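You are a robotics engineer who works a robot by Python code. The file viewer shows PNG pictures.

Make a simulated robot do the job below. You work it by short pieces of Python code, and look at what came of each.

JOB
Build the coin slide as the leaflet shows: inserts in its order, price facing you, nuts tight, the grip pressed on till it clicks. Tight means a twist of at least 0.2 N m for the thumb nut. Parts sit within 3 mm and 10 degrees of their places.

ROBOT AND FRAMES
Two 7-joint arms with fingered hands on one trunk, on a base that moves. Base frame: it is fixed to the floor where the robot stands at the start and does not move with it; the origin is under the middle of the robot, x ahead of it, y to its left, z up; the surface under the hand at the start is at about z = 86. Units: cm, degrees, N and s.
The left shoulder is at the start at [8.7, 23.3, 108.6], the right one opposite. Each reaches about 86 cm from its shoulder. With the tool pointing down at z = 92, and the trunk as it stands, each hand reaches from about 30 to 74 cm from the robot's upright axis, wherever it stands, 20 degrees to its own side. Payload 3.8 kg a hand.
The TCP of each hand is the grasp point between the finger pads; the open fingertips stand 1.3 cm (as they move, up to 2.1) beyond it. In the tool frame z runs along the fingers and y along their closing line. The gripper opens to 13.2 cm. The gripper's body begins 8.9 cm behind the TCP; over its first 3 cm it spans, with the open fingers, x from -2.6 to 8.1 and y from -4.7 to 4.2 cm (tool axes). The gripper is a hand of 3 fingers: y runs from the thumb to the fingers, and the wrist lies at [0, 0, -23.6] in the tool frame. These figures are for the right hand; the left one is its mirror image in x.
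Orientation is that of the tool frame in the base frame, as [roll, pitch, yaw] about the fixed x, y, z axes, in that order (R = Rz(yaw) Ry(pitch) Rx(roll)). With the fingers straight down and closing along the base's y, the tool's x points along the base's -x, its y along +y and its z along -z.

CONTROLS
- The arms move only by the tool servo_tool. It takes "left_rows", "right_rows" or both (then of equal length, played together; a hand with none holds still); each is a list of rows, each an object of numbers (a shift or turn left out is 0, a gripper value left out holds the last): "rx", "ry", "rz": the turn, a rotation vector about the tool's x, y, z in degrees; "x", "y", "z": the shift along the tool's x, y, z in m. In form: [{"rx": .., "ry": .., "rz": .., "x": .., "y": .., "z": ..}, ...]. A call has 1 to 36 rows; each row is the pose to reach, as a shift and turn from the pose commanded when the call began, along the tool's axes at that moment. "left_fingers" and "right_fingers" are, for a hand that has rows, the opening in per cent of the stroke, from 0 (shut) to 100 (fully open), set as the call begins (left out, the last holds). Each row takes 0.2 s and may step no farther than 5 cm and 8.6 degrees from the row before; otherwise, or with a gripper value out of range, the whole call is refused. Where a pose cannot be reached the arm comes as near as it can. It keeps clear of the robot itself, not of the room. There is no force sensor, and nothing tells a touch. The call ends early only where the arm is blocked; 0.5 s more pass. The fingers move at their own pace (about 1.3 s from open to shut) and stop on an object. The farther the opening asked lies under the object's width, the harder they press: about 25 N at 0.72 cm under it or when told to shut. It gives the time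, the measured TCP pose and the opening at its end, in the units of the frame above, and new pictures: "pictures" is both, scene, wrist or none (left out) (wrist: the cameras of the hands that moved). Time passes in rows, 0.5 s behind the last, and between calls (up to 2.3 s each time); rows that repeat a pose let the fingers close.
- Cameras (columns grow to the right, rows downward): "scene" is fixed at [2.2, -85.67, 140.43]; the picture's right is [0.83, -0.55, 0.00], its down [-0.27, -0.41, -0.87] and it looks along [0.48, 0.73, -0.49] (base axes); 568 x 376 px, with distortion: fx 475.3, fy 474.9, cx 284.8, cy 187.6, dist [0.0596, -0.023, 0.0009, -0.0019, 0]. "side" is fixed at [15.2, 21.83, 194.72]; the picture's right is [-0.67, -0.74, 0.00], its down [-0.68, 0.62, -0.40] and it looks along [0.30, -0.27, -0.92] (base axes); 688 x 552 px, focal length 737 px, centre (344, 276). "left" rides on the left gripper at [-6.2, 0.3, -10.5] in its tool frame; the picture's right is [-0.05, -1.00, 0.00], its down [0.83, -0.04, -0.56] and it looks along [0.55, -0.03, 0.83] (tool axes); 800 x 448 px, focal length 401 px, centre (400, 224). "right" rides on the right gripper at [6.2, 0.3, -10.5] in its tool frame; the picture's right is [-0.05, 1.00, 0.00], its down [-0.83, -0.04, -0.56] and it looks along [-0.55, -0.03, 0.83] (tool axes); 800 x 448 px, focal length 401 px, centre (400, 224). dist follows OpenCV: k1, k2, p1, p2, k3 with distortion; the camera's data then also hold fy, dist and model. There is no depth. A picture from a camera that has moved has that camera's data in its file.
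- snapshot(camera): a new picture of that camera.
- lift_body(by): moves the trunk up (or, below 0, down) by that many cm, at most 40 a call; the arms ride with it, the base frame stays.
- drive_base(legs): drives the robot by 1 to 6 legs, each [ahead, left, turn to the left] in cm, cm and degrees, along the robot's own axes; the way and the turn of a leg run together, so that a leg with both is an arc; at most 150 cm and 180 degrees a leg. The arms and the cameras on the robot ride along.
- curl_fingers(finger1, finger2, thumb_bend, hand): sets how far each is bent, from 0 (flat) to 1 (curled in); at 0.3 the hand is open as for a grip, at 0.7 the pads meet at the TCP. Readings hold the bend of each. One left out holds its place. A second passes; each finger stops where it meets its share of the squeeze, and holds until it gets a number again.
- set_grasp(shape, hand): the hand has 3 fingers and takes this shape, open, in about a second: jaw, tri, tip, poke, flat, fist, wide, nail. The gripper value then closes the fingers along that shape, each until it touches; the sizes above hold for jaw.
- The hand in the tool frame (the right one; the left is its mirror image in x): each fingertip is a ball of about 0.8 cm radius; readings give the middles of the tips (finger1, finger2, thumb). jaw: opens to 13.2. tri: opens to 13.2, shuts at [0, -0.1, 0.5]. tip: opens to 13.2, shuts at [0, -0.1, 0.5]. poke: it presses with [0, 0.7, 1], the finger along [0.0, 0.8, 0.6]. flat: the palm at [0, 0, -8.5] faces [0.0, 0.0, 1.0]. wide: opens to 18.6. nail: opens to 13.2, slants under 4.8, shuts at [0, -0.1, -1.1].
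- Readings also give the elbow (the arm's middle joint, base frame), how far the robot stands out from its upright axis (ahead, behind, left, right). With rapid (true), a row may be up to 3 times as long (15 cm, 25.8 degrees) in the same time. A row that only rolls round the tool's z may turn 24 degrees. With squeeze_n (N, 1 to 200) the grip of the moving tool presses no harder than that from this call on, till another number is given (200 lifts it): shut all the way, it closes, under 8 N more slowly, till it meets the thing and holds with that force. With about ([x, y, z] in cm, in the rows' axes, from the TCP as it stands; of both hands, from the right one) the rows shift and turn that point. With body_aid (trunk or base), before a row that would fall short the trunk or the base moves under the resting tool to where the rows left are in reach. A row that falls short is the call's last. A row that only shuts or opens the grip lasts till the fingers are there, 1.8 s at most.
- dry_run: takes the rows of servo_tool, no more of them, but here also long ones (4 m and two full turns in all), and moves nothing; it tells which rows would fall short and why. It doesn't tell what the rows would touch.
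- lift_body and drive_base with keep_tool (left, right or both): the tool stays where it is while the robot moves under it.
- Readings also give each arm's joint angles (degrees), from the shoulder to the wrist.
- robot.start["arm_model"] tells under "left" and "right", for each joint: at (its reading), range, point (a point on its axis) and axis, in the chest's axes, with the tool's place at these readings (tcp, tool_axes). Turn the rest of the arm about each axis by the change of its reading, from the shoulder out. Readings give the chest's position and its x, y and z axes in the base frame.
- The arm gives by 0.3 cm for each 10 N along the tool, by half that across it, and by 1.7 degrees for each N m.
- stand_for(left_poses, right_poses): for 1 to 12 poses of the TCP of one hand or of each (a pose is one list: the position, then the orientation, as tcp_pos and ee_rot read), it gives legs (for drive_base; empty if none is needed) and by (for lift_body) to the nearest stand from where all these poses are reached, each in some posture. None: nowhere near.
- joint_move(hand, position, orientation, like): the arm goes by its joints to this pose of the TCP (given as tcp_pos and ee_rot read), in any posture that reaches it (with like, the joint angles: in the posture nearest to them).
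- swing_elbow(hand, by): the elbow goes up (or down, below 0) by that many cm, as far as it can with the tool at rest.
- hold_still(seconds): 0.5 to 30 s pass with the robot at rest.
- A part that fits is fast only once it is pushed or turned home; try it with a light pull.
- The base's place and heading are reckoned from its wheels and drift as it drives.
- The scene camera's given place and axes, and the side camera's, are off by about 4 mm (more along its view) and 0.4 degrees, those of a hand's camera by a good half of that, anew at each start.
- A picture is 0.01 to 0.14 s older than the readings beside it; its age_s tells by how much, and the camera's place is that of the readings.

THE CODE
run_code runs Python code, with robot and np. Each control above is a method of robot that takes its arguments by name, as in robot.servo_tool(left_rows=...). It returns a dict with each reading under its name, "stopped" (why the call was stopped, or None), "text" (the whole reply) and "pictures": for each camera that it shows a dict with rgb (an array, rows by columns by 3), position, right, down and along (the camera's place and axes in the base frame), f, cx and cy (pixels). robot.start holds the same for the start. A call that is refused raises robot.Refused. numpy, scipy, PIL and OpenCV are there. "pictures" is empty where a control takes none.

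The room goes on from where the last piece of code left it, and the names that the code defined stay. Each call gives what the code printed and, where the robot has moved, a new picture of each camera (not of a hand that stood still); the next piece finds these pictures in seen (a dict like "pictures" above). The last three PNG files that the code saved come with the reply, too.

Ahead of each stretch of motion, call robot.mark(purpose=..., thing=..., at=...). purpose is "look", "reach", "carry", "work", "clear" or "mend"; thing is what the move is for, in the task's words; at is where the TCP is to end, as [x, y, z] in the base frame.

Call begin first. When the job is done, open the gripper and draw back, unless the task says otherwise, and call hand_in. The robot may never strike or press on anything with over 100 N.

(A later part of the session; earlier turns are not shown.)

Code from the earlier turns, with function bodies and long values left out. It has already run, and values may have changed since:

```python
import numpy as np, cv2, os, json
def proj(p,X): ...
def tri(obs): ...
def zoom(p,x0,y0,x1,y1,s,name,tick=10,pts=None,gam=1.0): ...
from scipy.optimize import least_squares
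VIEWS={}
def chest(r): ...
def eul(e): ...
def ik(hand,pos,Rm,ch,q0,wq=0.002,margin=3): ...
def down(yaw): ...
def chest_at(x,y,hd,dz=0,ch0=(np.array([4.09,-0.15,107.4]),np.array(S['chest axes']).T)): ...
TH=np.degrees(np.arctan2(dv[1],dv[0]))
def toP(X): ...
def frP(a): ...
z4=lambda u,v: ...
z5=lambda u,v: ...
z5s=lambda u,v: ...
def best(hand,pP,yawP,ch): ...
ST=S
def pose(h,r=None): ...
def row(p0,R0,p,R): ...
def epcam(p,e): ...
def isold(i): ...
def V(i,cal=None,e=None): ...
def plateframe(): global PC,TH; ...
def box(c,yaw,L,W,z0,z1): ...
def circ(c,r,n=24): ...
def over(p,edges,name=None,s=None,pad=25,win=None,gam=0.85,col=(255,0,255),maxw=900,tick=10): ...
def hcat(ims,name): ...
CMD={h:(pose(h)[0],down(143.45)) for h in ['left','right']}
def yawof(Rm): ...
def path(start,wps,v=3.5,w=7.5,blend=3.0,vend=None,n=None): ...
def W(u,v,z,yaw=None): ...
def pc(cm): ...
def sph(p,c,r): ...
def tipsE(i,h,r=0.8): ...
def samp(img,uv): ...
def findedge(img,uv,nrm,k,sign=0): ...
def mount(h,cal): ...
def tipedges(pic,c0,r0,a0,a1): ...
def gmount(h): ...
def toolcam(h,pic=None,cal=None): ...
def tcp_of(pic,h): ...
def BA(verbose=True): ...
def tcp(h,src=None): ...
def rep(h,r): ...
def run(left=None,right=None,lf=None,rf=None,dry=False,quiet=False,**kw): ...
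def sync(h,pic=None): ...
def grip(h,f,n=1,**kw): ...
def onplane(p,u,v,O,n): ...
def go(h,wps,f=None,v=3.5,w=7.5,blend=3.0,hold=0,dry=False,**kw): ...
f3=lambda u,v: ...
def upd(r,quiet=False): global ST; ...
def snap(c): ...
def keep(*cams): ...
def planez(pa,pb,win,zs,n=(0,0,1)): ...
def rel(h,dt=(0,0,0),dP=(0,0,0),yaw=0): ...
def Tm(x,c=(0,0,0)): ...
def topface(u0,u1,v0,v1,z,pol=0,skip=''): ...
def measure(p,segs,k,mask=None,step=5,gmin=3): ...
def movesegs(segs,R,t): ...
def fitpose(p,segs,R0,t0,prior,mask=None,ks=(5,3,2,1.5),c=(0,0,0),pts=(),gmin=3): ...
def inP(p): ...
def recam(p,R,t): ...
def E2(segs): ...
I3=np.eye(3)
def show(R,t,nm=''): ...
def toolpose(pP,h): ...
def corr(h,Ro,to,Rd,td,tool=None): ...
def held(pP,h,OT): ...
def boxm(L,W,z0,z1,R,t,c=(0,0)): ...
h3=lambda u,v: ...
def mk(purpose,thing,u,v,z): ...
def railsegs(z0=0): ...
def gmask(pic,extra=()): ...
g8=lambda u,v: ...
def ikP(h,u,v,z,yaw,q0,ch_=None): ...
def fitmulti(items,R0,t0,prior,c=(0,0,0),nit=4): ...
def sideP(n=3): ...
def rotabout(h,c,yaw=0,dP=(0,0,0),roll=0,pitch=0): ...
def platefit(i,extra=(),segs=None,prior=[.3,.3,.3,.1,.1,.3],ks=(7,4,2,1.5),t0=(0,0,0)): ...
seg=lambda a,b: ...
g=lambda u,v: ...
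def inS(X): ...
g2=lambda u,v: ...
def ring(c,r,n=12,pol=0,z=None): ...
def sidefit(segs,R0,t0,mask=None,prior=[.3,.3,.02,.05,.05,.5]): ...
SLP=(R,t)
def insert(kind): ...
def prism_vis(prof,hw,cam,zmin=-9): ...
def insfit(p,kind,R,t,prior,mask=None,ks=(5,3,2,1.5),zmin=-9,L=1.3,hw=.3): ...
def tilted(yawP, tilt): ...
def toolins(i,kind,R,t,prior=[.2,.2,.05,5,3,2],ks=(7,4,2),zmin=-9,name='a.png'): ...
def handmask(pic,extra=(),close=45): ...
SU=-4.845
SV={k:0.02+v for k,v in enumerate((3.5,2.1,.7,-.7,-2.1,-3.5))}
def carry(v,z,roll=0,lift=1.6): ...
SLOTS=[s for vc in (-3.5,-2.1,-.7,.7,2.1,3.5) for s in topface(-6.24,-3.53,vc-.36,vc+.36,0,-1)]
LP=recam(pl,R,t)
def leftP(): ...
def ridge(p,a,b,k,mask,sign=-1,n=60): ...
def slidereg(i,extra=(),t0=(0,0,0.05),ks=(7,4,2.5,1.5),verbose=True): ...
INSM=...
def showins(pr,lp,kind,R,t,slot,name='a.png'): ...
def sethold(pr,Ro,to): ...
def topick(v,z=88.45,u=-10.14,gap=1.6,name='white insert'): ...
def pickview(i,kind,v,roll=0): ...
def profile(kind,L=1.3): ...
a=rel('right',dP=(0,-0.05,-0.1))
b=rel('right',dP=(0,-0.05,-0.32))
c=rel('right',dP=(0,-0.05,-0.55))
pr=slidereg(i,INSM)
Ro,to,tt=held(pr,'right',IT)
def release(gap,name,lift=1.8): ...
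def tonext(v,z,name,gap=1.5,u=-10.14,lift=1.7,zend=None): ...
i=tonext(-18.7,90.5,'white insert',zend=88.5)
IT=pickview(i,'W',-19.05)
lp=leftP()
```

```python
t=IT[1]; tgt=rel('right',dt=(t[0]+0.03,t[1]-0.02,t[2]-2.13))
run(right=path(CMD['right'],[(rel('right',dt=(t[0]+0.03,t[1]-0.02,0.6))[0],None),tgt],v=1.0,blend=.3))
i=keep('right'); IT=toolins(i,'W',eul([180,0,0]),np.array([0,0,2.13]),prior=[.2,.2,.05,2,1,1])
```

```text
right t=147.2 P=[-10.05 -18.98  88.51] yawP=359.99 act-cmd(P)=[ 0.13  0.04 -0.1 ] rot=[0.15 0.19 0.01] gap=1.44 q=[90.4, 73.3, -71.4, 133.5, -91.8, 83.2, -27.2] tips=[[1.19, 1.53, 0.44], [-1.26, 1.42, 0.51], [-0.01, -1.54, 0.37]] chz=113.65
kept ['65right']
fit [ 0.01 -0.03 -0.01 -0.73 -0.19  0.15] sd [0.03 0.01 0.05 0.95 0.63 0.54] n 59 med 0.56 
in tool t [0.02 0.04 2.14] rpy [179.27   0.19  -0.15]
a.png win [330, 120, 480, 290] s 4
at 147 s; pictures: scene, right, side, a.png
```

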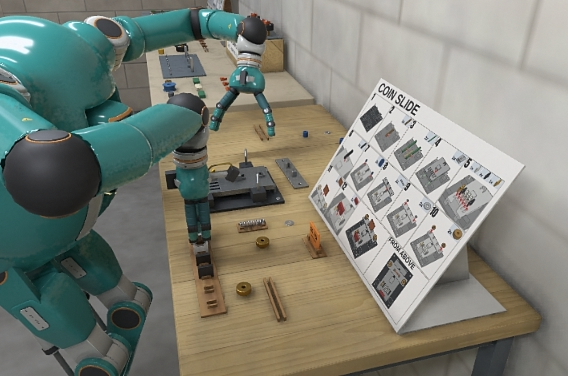

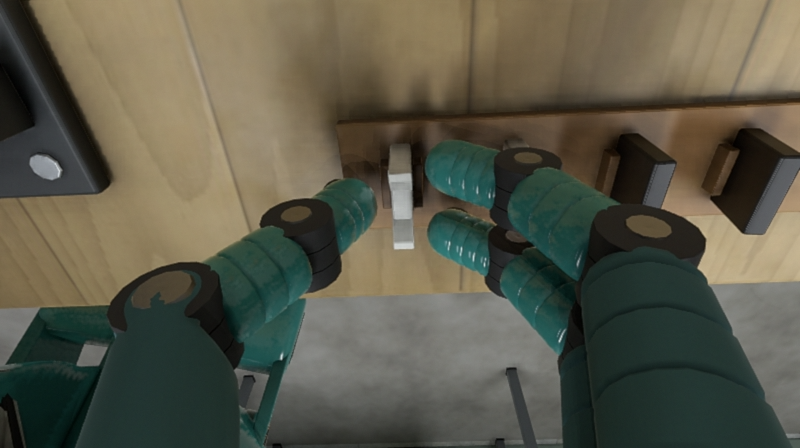

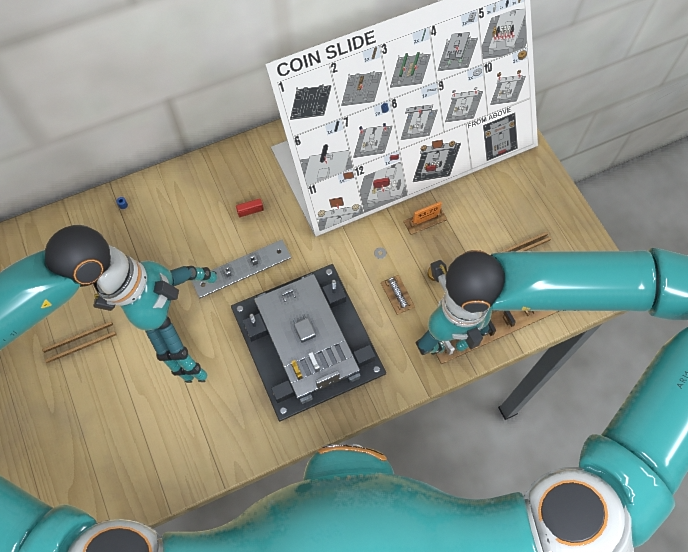

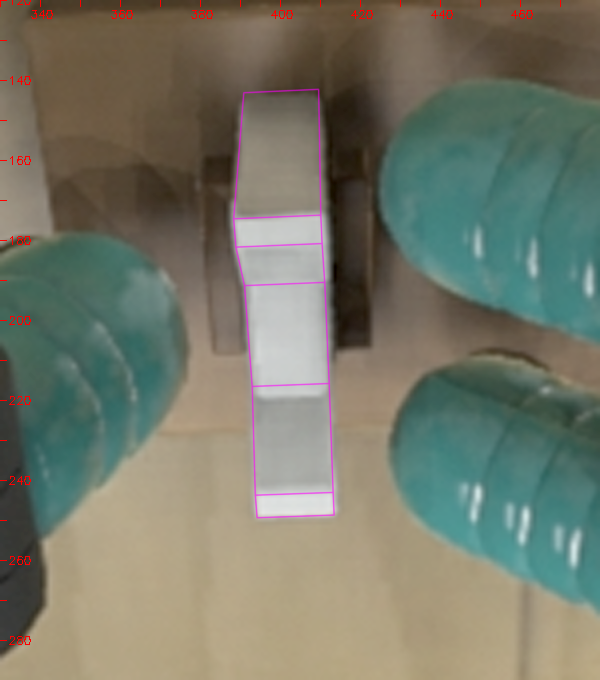

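```python
grip('right',0,n=1,squeeze_n=8,pictures='none')
i=keep('right'); IT=toolins(i,'W',eul([180,0,0]),np.array([0,0.04,2.14]),prior=[.1,.1,.05,2,1,1],name='b.png',ks=(3,2))
print(ST['right_fingertips'])
```

```text
right t=148.4 gap=0.39 q=[90.5, 73.3, -71.4, 133.6, -91.7, 83.1, -27.1] tips=[[1.21, 0.99, 0.56], [-1.21, 0.98, 0.44], [0.04, -0.86, 0.34]] chz=113.65
kept ['66right']
fit [-0.02 -0.03 -0.02 -1.2   0.51  1.58] sd [0.03 0.01 0.05 0.73 0.51 0.55] n 38 med 0.37 
in tool t [-0.04  0.1   2.16] rpy [178.81  -0.52  -1.57]
b.png win [330, 120, 480, 290] s 4
[[1.21, 0.99, 0.56], [-1.21, 0.98, 0.44], [0.04, -0.86, 0.34]]
at 148 s; pictures: scene, right, side, b.png
```

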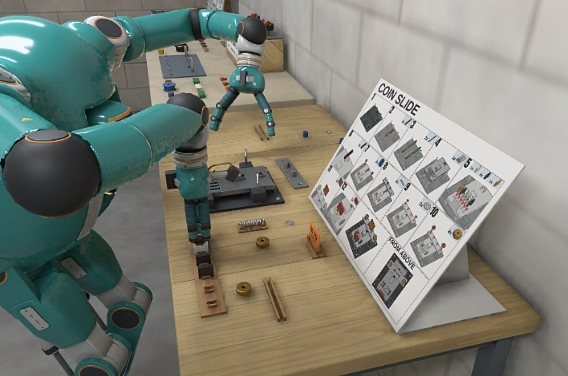

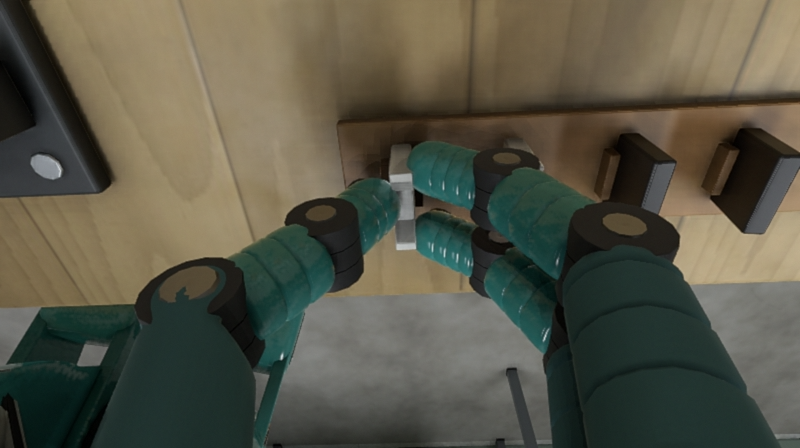

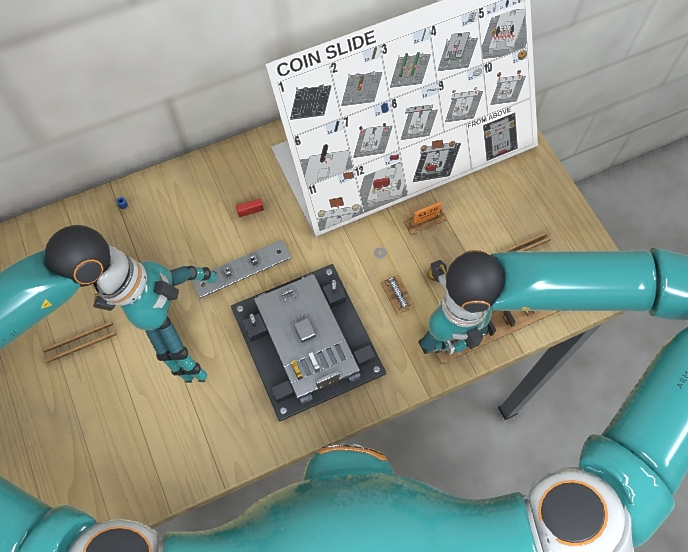

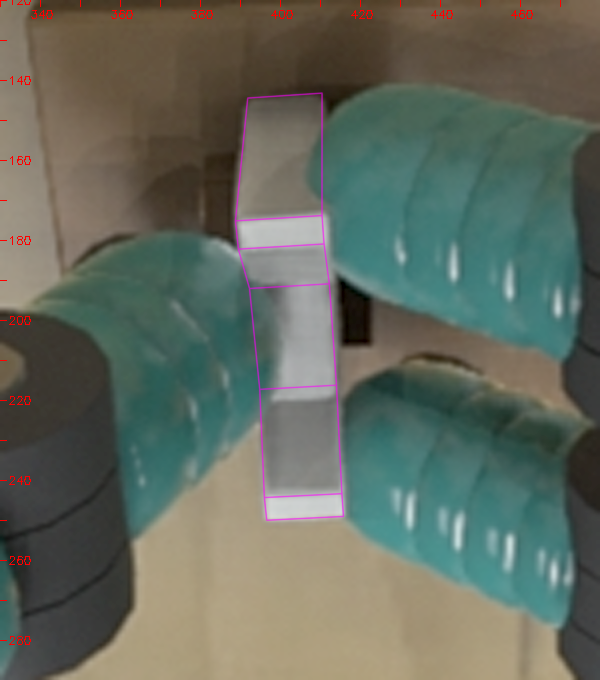

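```python
mk('carry','white insert',SU,SV[3]-0.45,90.8)
carry(SV[3]-0.45,91.5,roll=13)
i=keep('right'); IT=toolins(i,'W',*IT,name=None,ks=(4,2),prior=[.1,.1,.05,3,2,1])
show(*toolpose(inP(V(i)),'right'),'reported')
pr=slidereg(i,INSM); lp=leftP()
Ro,to,tt=held(pr,'right',IT); showins(pr,lp,'W',Ro,to,3)
```

```text
right t=151.6 P=[-4.94 -1.19 91.46] yawP=0.05 act-cmd(P)=[-0.09 -0.06 -0.04] rot=[-0.03  0.01 -0.05] gap=0.36 q=[98.2, 46.9, -70.4, 121.0, -87.8, 78.1, -13.5] tips=[[1.21, 0.99, 0.56], [-1.21, 0.98, 0.44], [0.04, -0.86, 0.34]] chz=113.9
kept ['67right']
fit [-0.    0.01 -0.02 -0.43 -0.22 -0.39] sd [0.02 0.01 0.04 0.54 0.46 0.38] n 42 med 0.40 
in tool t [-0.04  0.11  2.18] rpy [178.38  -0.29  -1.18]
reported t [-4.94 -1.19 91.46] rpy [-167.03   -0.02    0.05]
reg [0.03 0.01 0.2  0.01 0.74 0.08] n 188 med 0.30
tool t [-5.   -1.2  91.26] rpy [-167.04   -0.76   -0.03]
part t [-5.01 -0.82 89.11] rpy [11.32 -0.74  1.18]
at 152 s; pictures: scene, right, side, a.png
```

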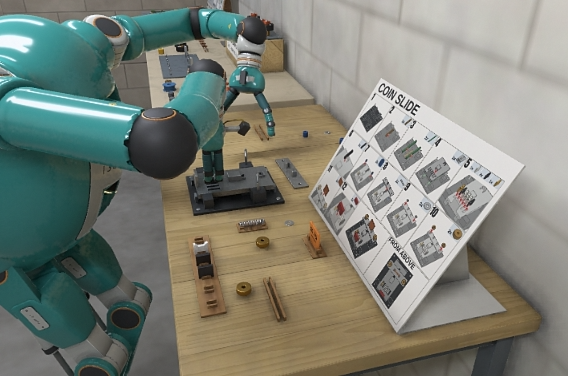

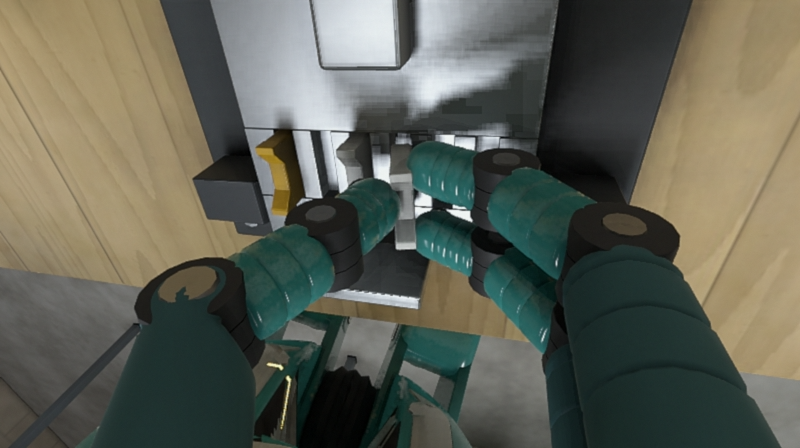

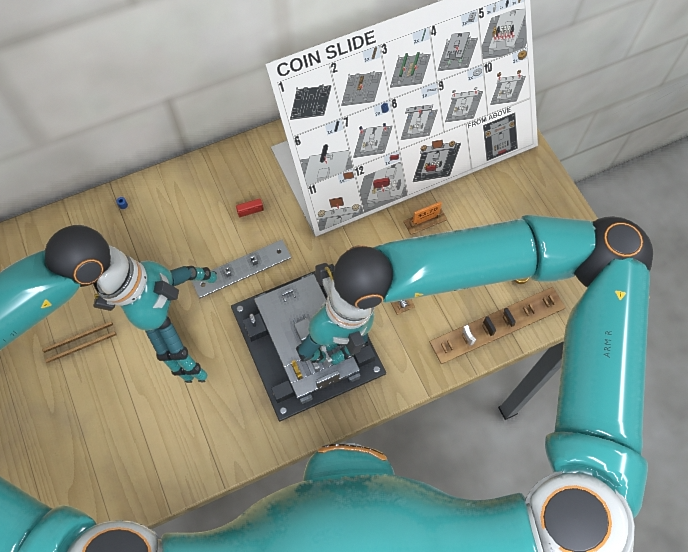

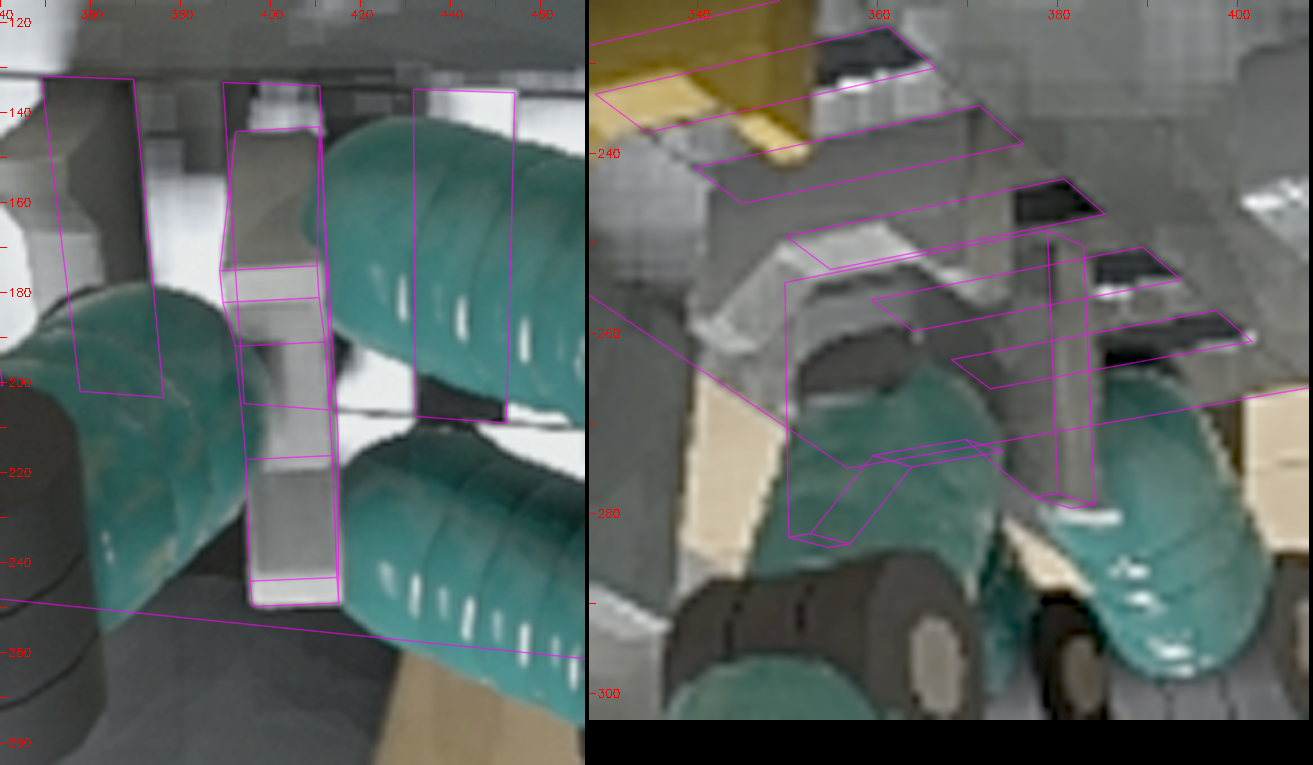

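```python
run(right=[corr('right',Ro,to,eul([11.3,-0.4,0]),(SU,-0.67,88.95),tt)])
def check(kind,slot,refit=True):
    global IT,Ro,to,tt,pr,lp,i
    i=keep('right')
    if refit: IT=toolins(i,kind,*IT,name=None,ks=(2.5,1.5),prior=[.05,.05,.03,1,1,.7])
    show(*toolpose(inP(V(i)),'right'),'reported')
    pr=slidereg(i,INSM); lp=leftP()
    Ro,to,tt=held(pr,'right',IT); showins(pr,lp,kind,Ro,to,slot)
check('W',3)
```

```text
right t=152.3 P=[-4.69 -0.81 91.41] yawP=358.72 act-cmd(P)=[-0.01  0.18  0.07] rot=[0.06 0.09 0.07] gap=0.36 q=[98.3, 46.3, -70.5, 120.2, -87.9, 78.0, -12.3] tips=[[1.21, 0.99, 0.56], [-1.21, 0.98, 0.44], [0.04, -0.86, 0.34]] chz=113.9
kept ['68right']
fit [ 0.    0.01 -0.    0.45 -0.07 -0.21] sd [0.02 0.01 0.03 0.44 0.45 0.32] n 39 med 0.40 
in tool t [-0.03  0.09  2.18] rpy [178.83  -0.22  -0.97]
reported t [-4.69 -0.81 91.41] rpy [-166.96    0.27   -1.28]
reg [-0.13  0.11 -0.09  0.02 -0.    0.11] n 97 med 0.30
tool t [-4.55 -0.92 91.5 ] rpy [-166.98    0.27   -1.39]
part t [-4.59 -0.51 89.35] rpy [11.85  0.27 -0.39]
at 152 s; pictures: scene, right, side, a.png
```

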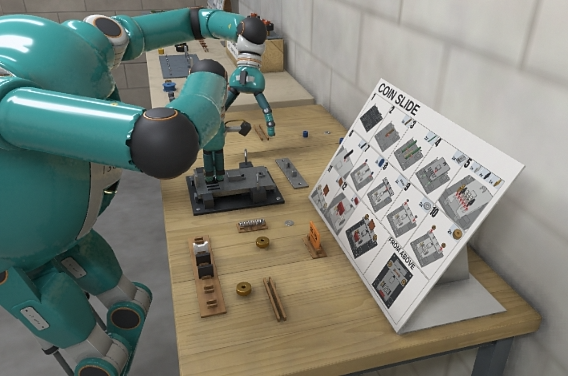

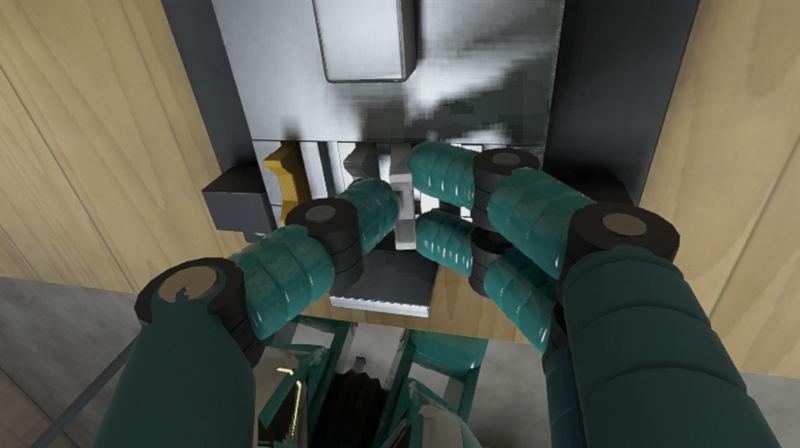

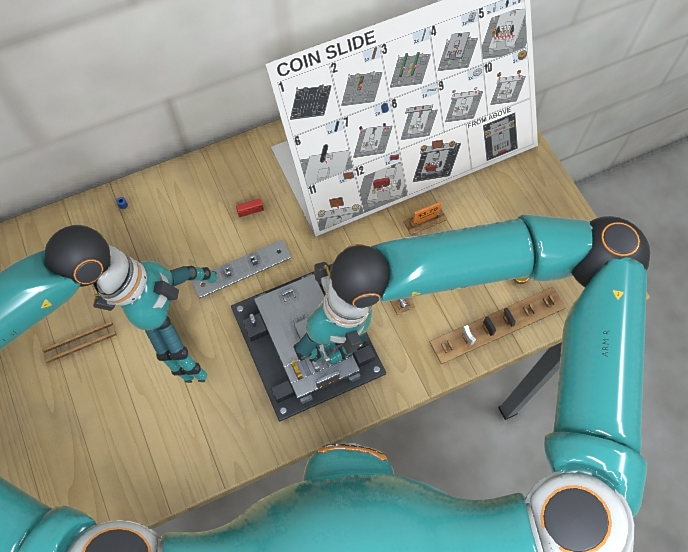

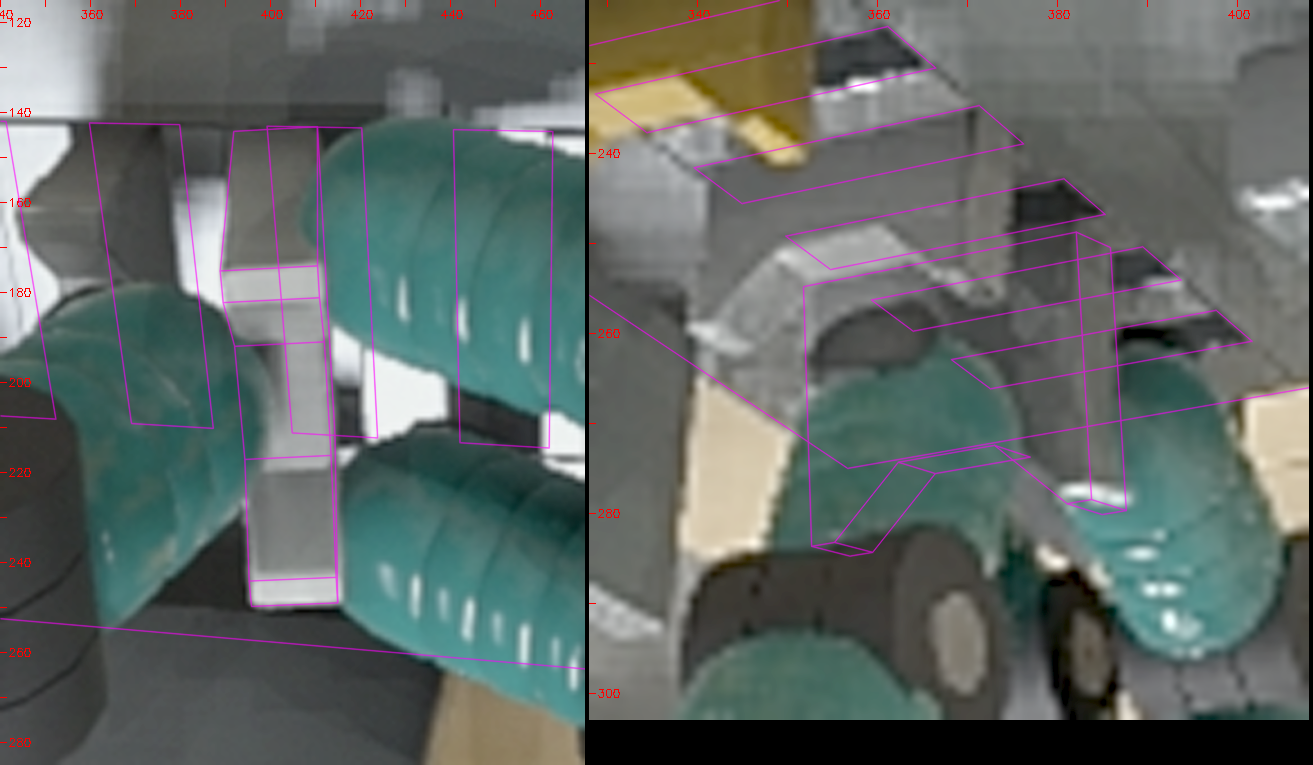

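```python
def cmdP(h,c=None):
    p,R=(c or CMD)[h]; return eul([0,0,TH]).T@R,toP(p)
def camfromtool(h,pic,Rt,tt):
    tc=toolcam(h,pic); return recam(tc,Rt.T,-Rt.T@tt)
def slidereg2(p,extra=(),ks=(4,2.5,1.5),prior=[.12,.12,.1,.15,.15,.2]):
    m=handmask(p,extra); x=np.zeros(6); Rs,ts_=SLP
    segs=movesegs(topface(-8.5,8.5,-5,5,0,0,'1')+[s[:3]+(0,) for s in SLOTS if abs(s[0][1]-s[1][1])<1e-6],Rs,ts_); c=(-4.8,0,89)
    for k in ks:
        R,t=Tm(x,c); q=recam(p,R,t); ok,e,n,X=measure(q,segs,min(k,4.5),m,gmin=4); X,e,n=X[ok],e[ok],n[ok]; w=np.ones(len(X))
        for u in (-3.53,-6.24):
            a,b,c_=ridge(q,Rs@[u,-4.9,0]+ts_,Rs@[u,4.9,0]+ts_,k,m,n=100); X=np.vstack([X,a]);e=np.vstack([e,b]);n=np.vstack([n,c_]); w=np.r_[w,np.ones(len(a))*1.3]
        def f(x):
            R,t=Tm(x,c); return np.r_[((proj(p,X@R.T+t)-e)*n).sum(1)*w/.7,np.tile(x/prior,2)]
        s=least_squares(f,x,loss='cauchy',f_scale=1 if k<4 else 3); x=s.x
    print('reg',x,'n',len(X),'med %.2f'%np.median(np.abs(s.fun[:-12])*.7))
    return recam(p,*Tm(x,c))
OFF=[eul([0,-0.8,0]),np.array([-0.05,-0.02,-0.15])]
def check(kind,slot,refit=True,new=True,ks=(4,2.5,1.5)):
    global IT,Ro,to,tt,pr,lp,i
    if new: i=keep('right')
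    if refit: IT=toolins(i,kind,*IT,name=None,ks=(2.5,1.5),prior=[.05,.05,.03,1,1,.7])
    Rc,tc=cmdP('right'); pr=slidereg2(camfromtool('right',VIEWS[i]['pic'],OFF[0]@Rc,tc+OFF[1]),INSM,ks=ks); lp=leftP()
    Ro,to,tt=held(pr,'right',IT); showins(pr,lp,kind,Ro,to,slot); print('tool-cmd',tt-tc)
check('W',3,refit=False,new=False,ks=(6,4,2.5,1.5))
```

```text
reg [-0.02 -0.05 -0.    0.02  0.03  0.14] n 150 med 0.26
tool t [-4.71 -0.95 91.19] rpy [-167.03   -0.49   -1.32]
part t [-4.72 -0.55 89.04] rpy [11.79 -0.49 -0.32]
tool-cmd [-0.03  0.03 -0.15]
at 152 s; pictures: a.png
```

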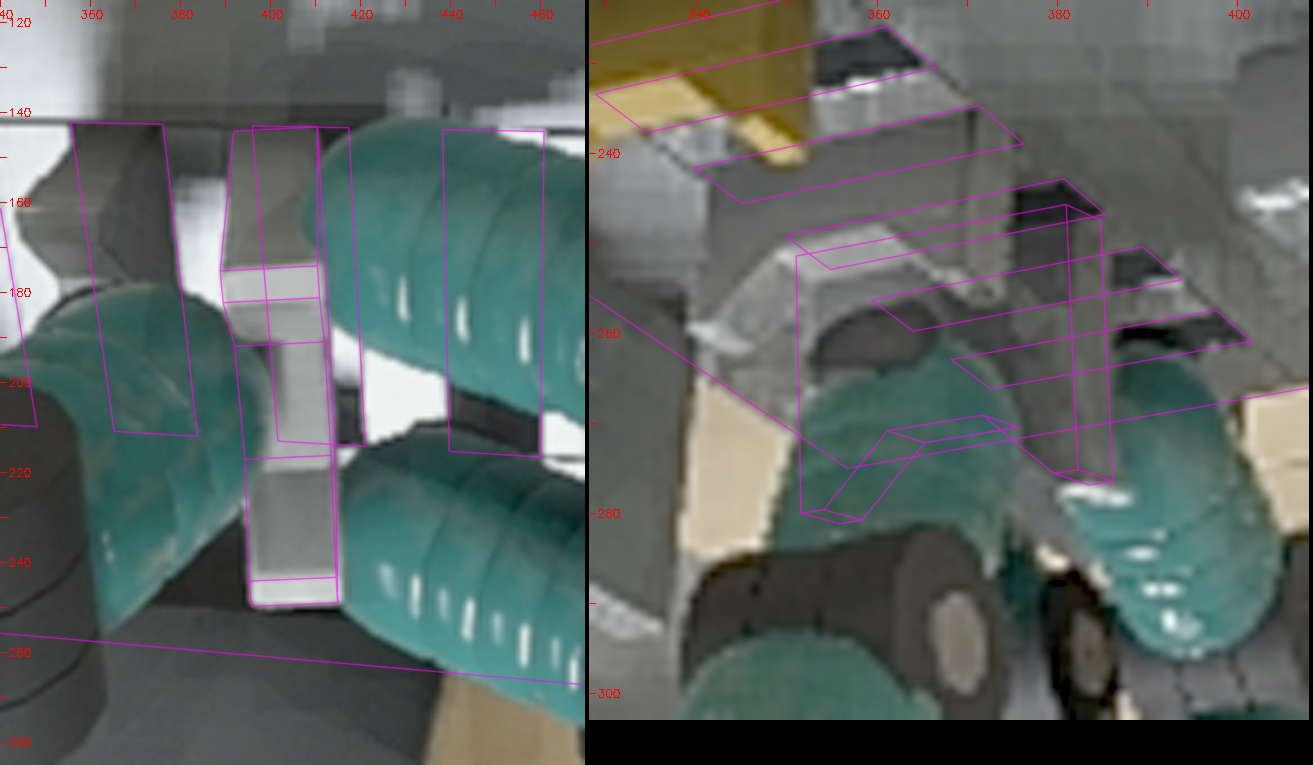

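```python
run(right=[rel('right',dP=(-0.13,-0.10,-0.13))])
check('W',3,refit=False,ks=(6,4,2.5,1.5))
```

```text
right t=152.9 P=[-4.87 -0.99 91.15] yawP=358.71 act-cmd(P)=[-0.06  0.1  -0.05] rot=[0.11 0.13 0.07] gap=0.36 q=[98.0, 46.6, -70.6, 120.8, -88.2, 77.8, -12.1] tips=[[1.21, 0.99, 0.56], [-1.21, 0.98, 0.44], [0.04, -0.86, 0.34]] chz=113.9
kept ['69right']
reg [ 0.05 -0.04  0.05  0.01  0.05  0.18] n 158 med 0.31
tool t [-4.91 -1.06 91.  ] rpy [-167.01   -0.51   -1.36]
part t [-4.92 -0.66 88.86] rpy [11.8  -0.52 -0.36]
tool-cmd [-0.1   0.02 -0.2 ]
at 153 s; pictures: scene, side, a.png
```

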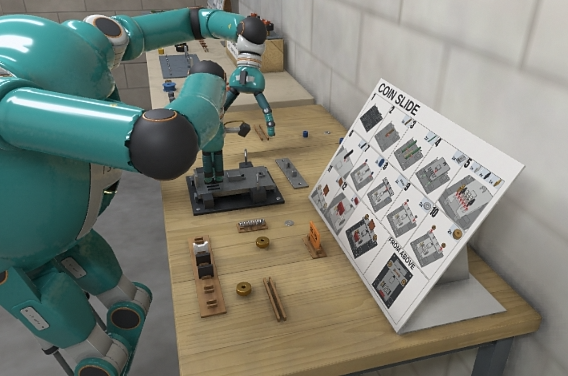

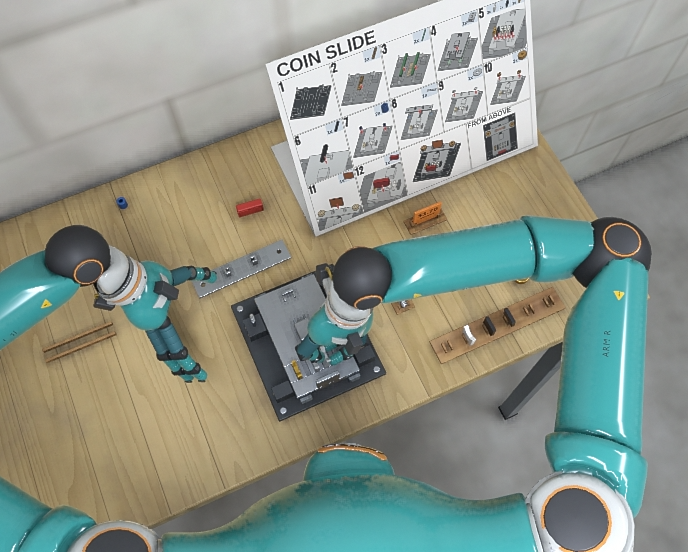

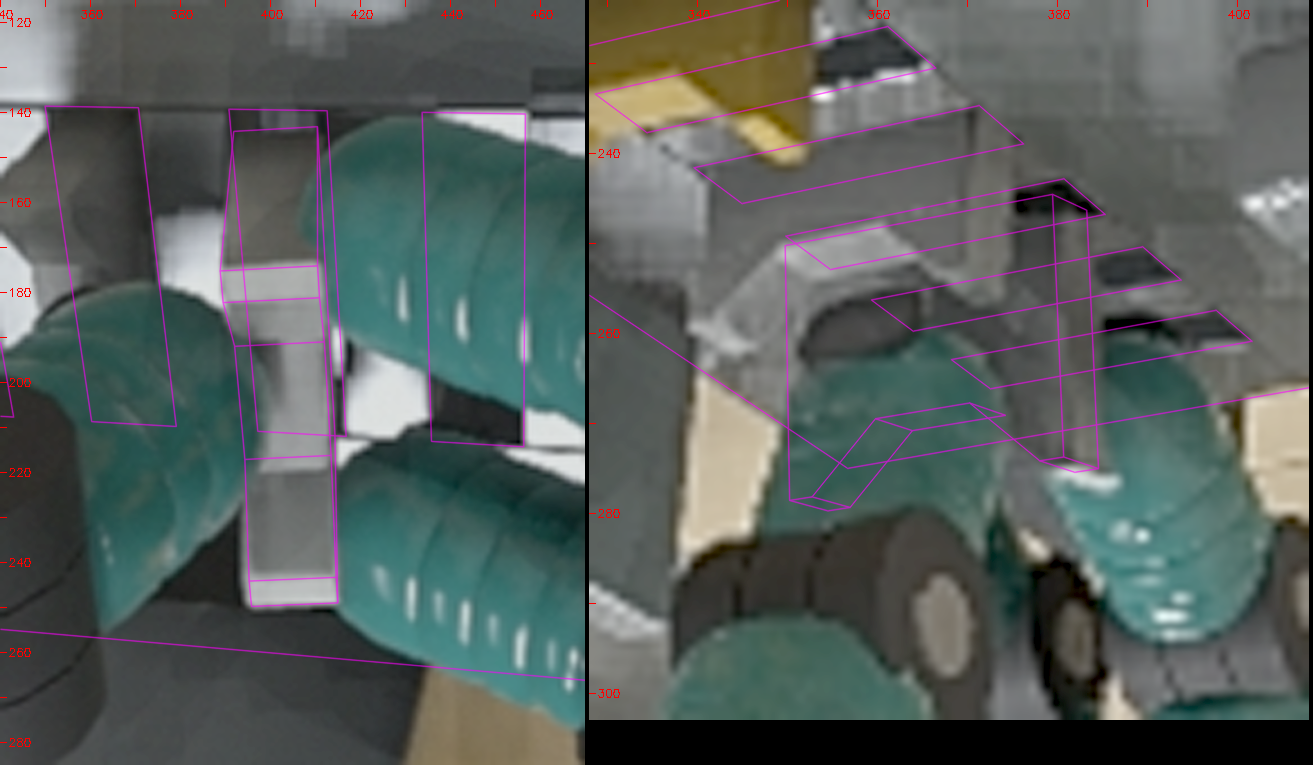

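```python
run(right=[rel('right',dP=(0.03,0.0,-0.14)),rel('right',dP=(0.03,0.03,-0.36))])
check('W',3,refit=True)
```

```text
right t=153.5 P=[-4.71 -1.03 90.95] yawP=358.69 act-cmd(P)=[0.07 0.02 0.1 ] rot=[0.06 0.1  0.11] gap=0.4 q=[97.8, 46.3, -70.8, 120.5, -88.5, 77.7, -12.3] tips=[[1.16, 0.87, 0.47], [-1.21, 1.04, 0.4], [0.04, -0.86, 0.34]] chz=113.9
kept ['70right']
fit [-0.02  0.01  0.01  0.2  -0.95 -0.23] sd [0.02 0.01 0.03 0.8  0.61 0.64] n 30 med 0.40 
in tool t [-0.03  0.07  2.17] rpy [179.03   0.74  -0.76]
reg [ 0.01 -0.08 -0.09 -0.02  0.02  0.04] n 141 med 0.26
tool t [-4.84 -1.   90.79] rpy [-166.99   -0.48   -1.23]
part t [-4.84 -0.58 88.66] rpy [12.03 -1.37 -0.66]
tool-cmd [-0.07  0.06 -0.06]
at 154 s; pictures: scene, side, a.png
```

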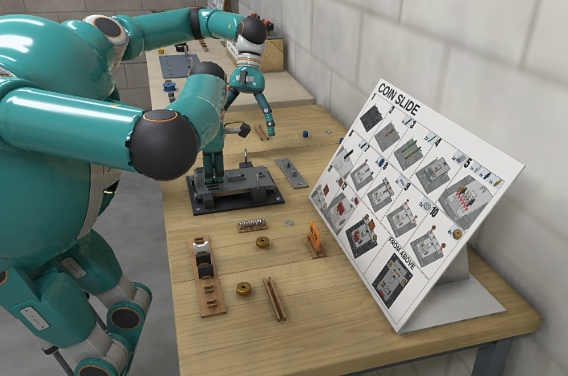

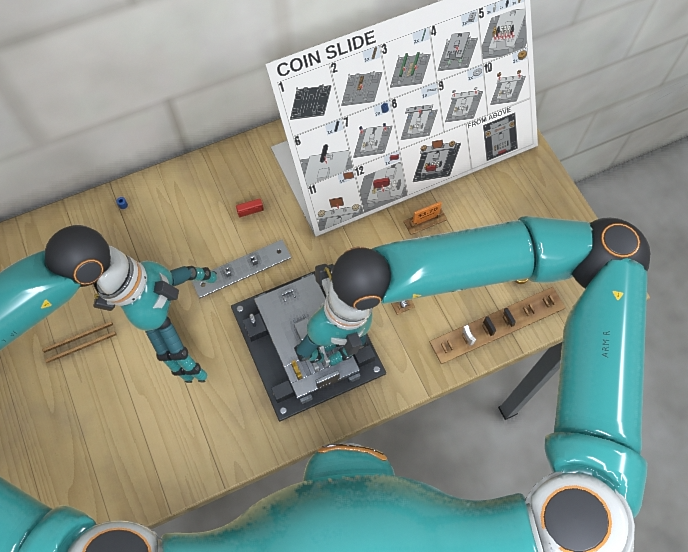

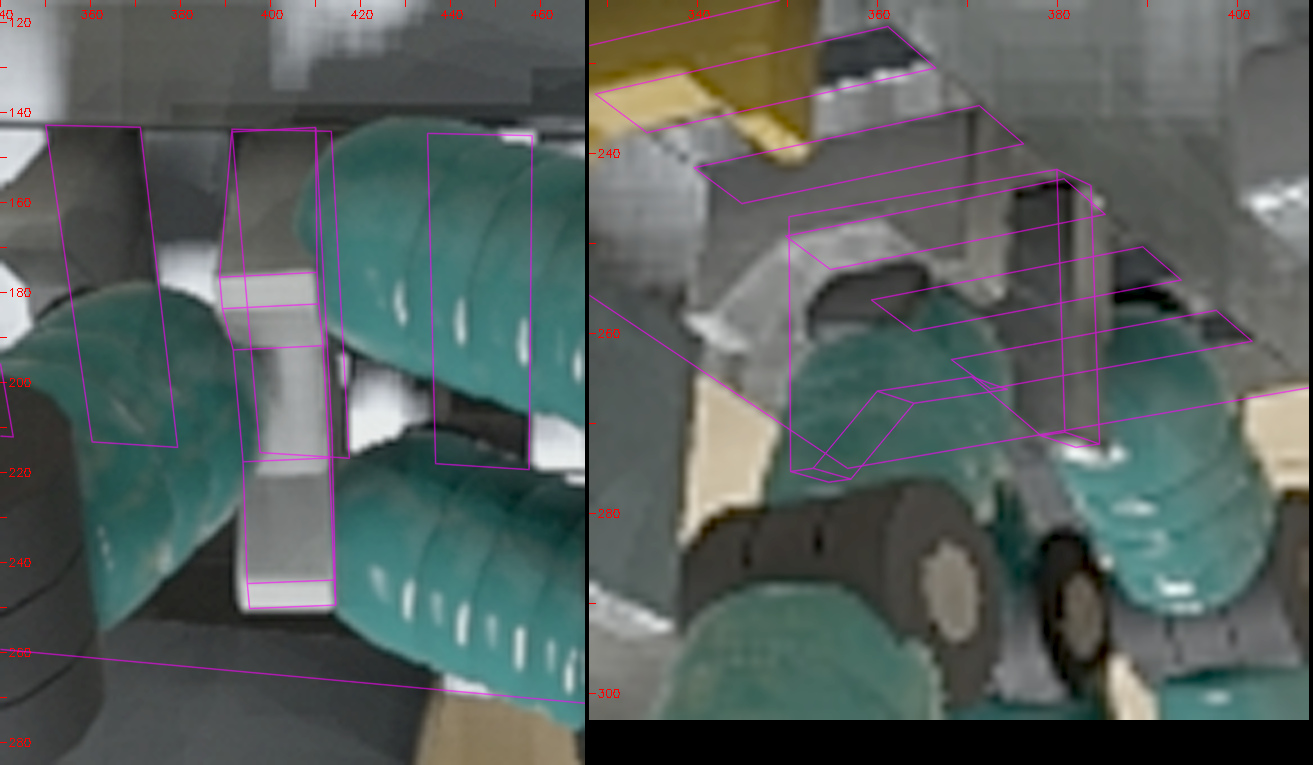

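```python
def leftP(n=6):
    q=dict(LP); q['rgb']=np.mean([snap('left')['rgb'].astype(float) for _ in range(n)],0).astype(np.uint8); return q
lp=leftP(8)
hcat([zoom(VIEWS[i]['pic'],375,130,430,190,12,None,gam=.6),zoom(lp,365,232,395,262,24,None,gam=.5,tick=5)],'a.png')
```

```text
at 154 s; pictures: a.png
```

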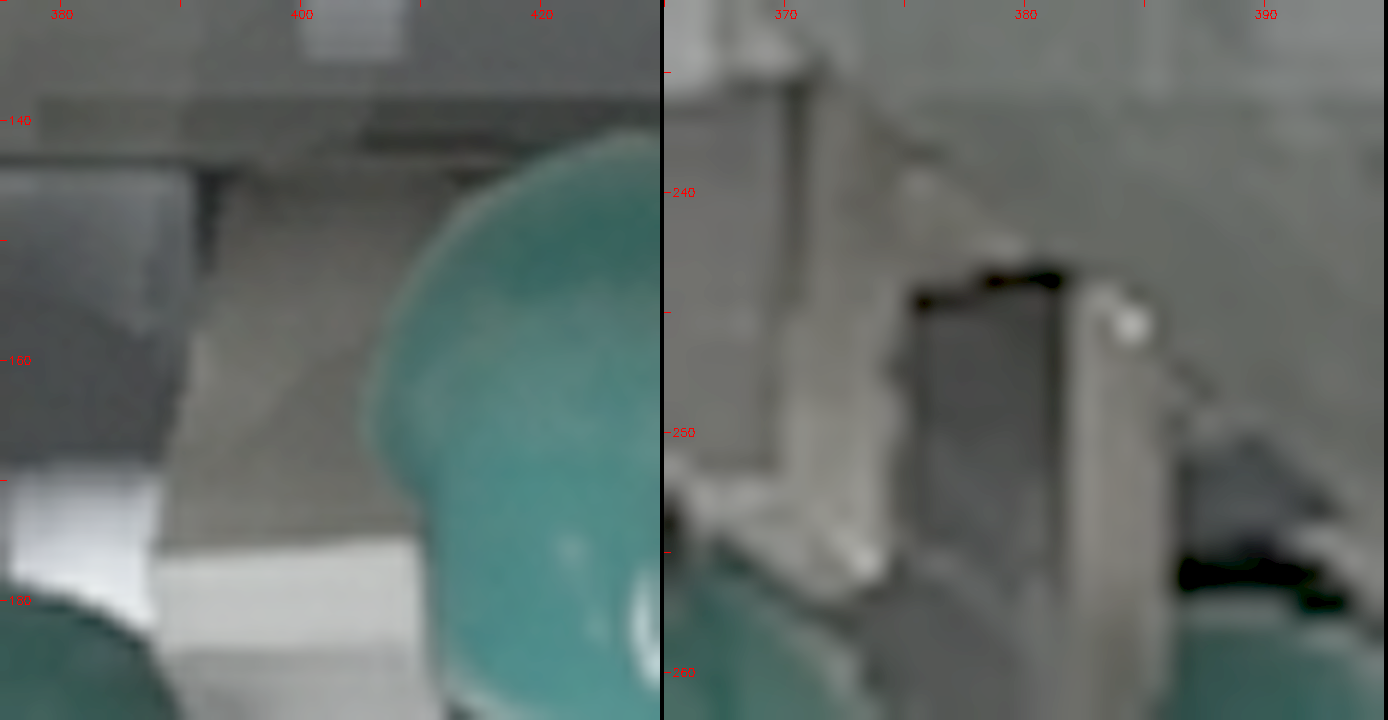

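```python
run(right=[rel('right',dP=(-0.03,-0.02,0.16)),rel('right',dP=(-0.11,-0.04,0.16)),rel('right',dP=(-0.11,-0.04,0.0)),rel('right',dP=(-0.11,-0.02,-0.1))])
check('W',3,refit=True)
```

```text
right t=154.7 P=[-4.78 -0.95 90.65] yawP=358.70 act-cmd(P)=[ 0.11  0.13 -0.09] rot=[0.04 0.12 0.09] gap=0.4 q=[97.6, 46.3, -70.9, 120.6, -88.8, 77.6, -12.2] tips=[[1.16, 0.87, 0.47], [-1.21, 1.04, 0.4], [0.04, -0.86, 0.34]] chz=113.9
kept ['71right']
fit [ 0.02  0.   -0.    0.67  1.11 -0.53] sd [0.02 0.01 0.03 0.62 0.85 0.58] n 29 med 0.27 
in tool t [-0.04  0.05  2.17] rpy [179.7   -0.36  -0.21]
reg [-0.09 -0.09  0.01 -0.04  0.01 -0.  ] n 131 med 0.26
tool t [-4.85 -1.01 90.58] rpy [-166.97   -0.47   -1.18]
part t [-4.86 -0.56 88.46] rpy [12.73 -0.17 -0.89]
tool-cmd [ 0.03  0.07 -0.16]
at 155 s; pictures: scene, side, a.png
```

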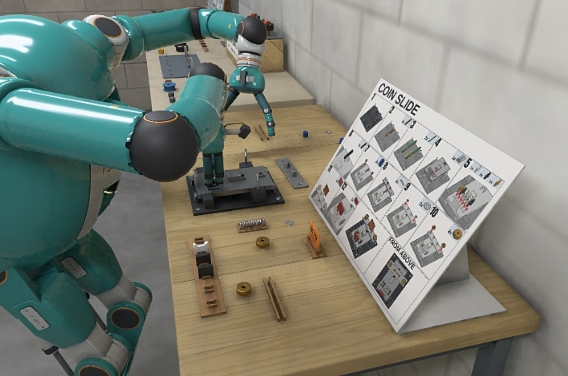

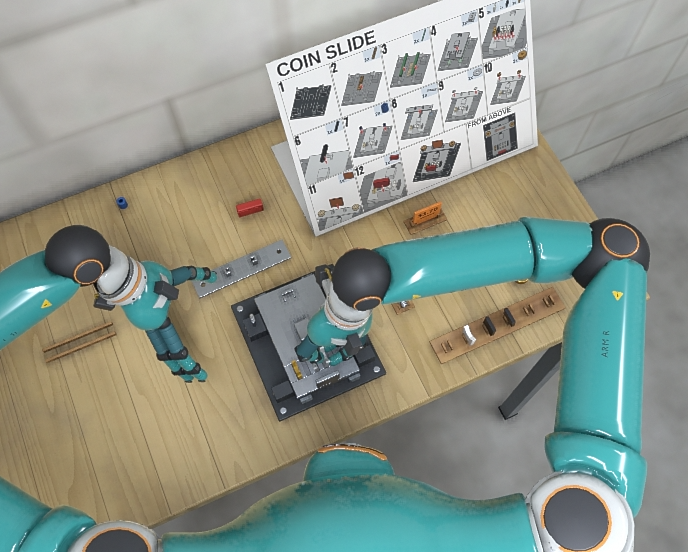

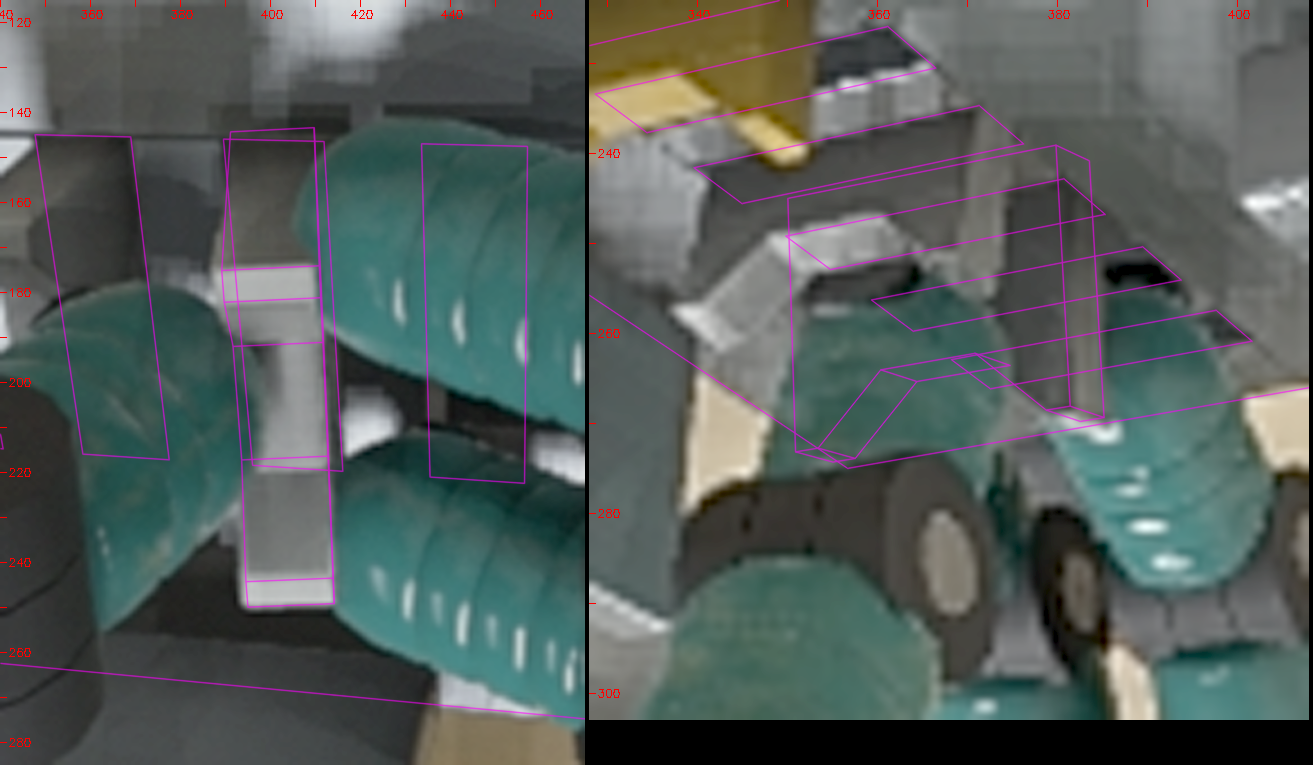

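```python
p=toP(CMD['right'][0]); mk('clear','white insert',p[0],p[1],p[2]+1.8)
run(right=[rel('right',dP=(0,0,0.0)),rel('right',dP=(0,0.0,0.12))],rf=pc(1.15))
def lookslots(slot):
    global lp,i
    i=keep('right'); lp=leftP(4); c=proj(lp,[SU,SV[slot],89.8])[0].astype(int)
    E=sum([movesegs(prism_vis(profile(k),.3,lp['position']-np.array([SU,SV[s],88.14])),I3,np.array([SU,SV[s],88.14])) for s,k in enumerate('WBWWWB') if s==slot],[])
    hcat([zoom(VIEWS[i]['pic'],340,115,470,285,4.5,None,gam=.7),over(lp,E,win=[c[0]-48,c[1]-40,c[0]+36,c[1]+40],s=9,gam=.6)],'a.png')
lookslots(3)
```

```text
right t=156.2 P=[-4.92 -0.97 90.84] yawP=358.62 act-cmd(P)=[-0.03  0.1  -0.02] rot=[-0.06  0.01  0.2 ] gap=0.99 q=[97.7, 46.3, -70.8, 120.6, -88.7, 77.8, -12.2] tips=[[1.19, 1.13, 0.53], [-1.23, 1.16, 0.49], [-0.01, -1.2, 0.3]] chz=113.9
kept ['72right']
at 156 s; pictures: scene, right, side, a.png
```

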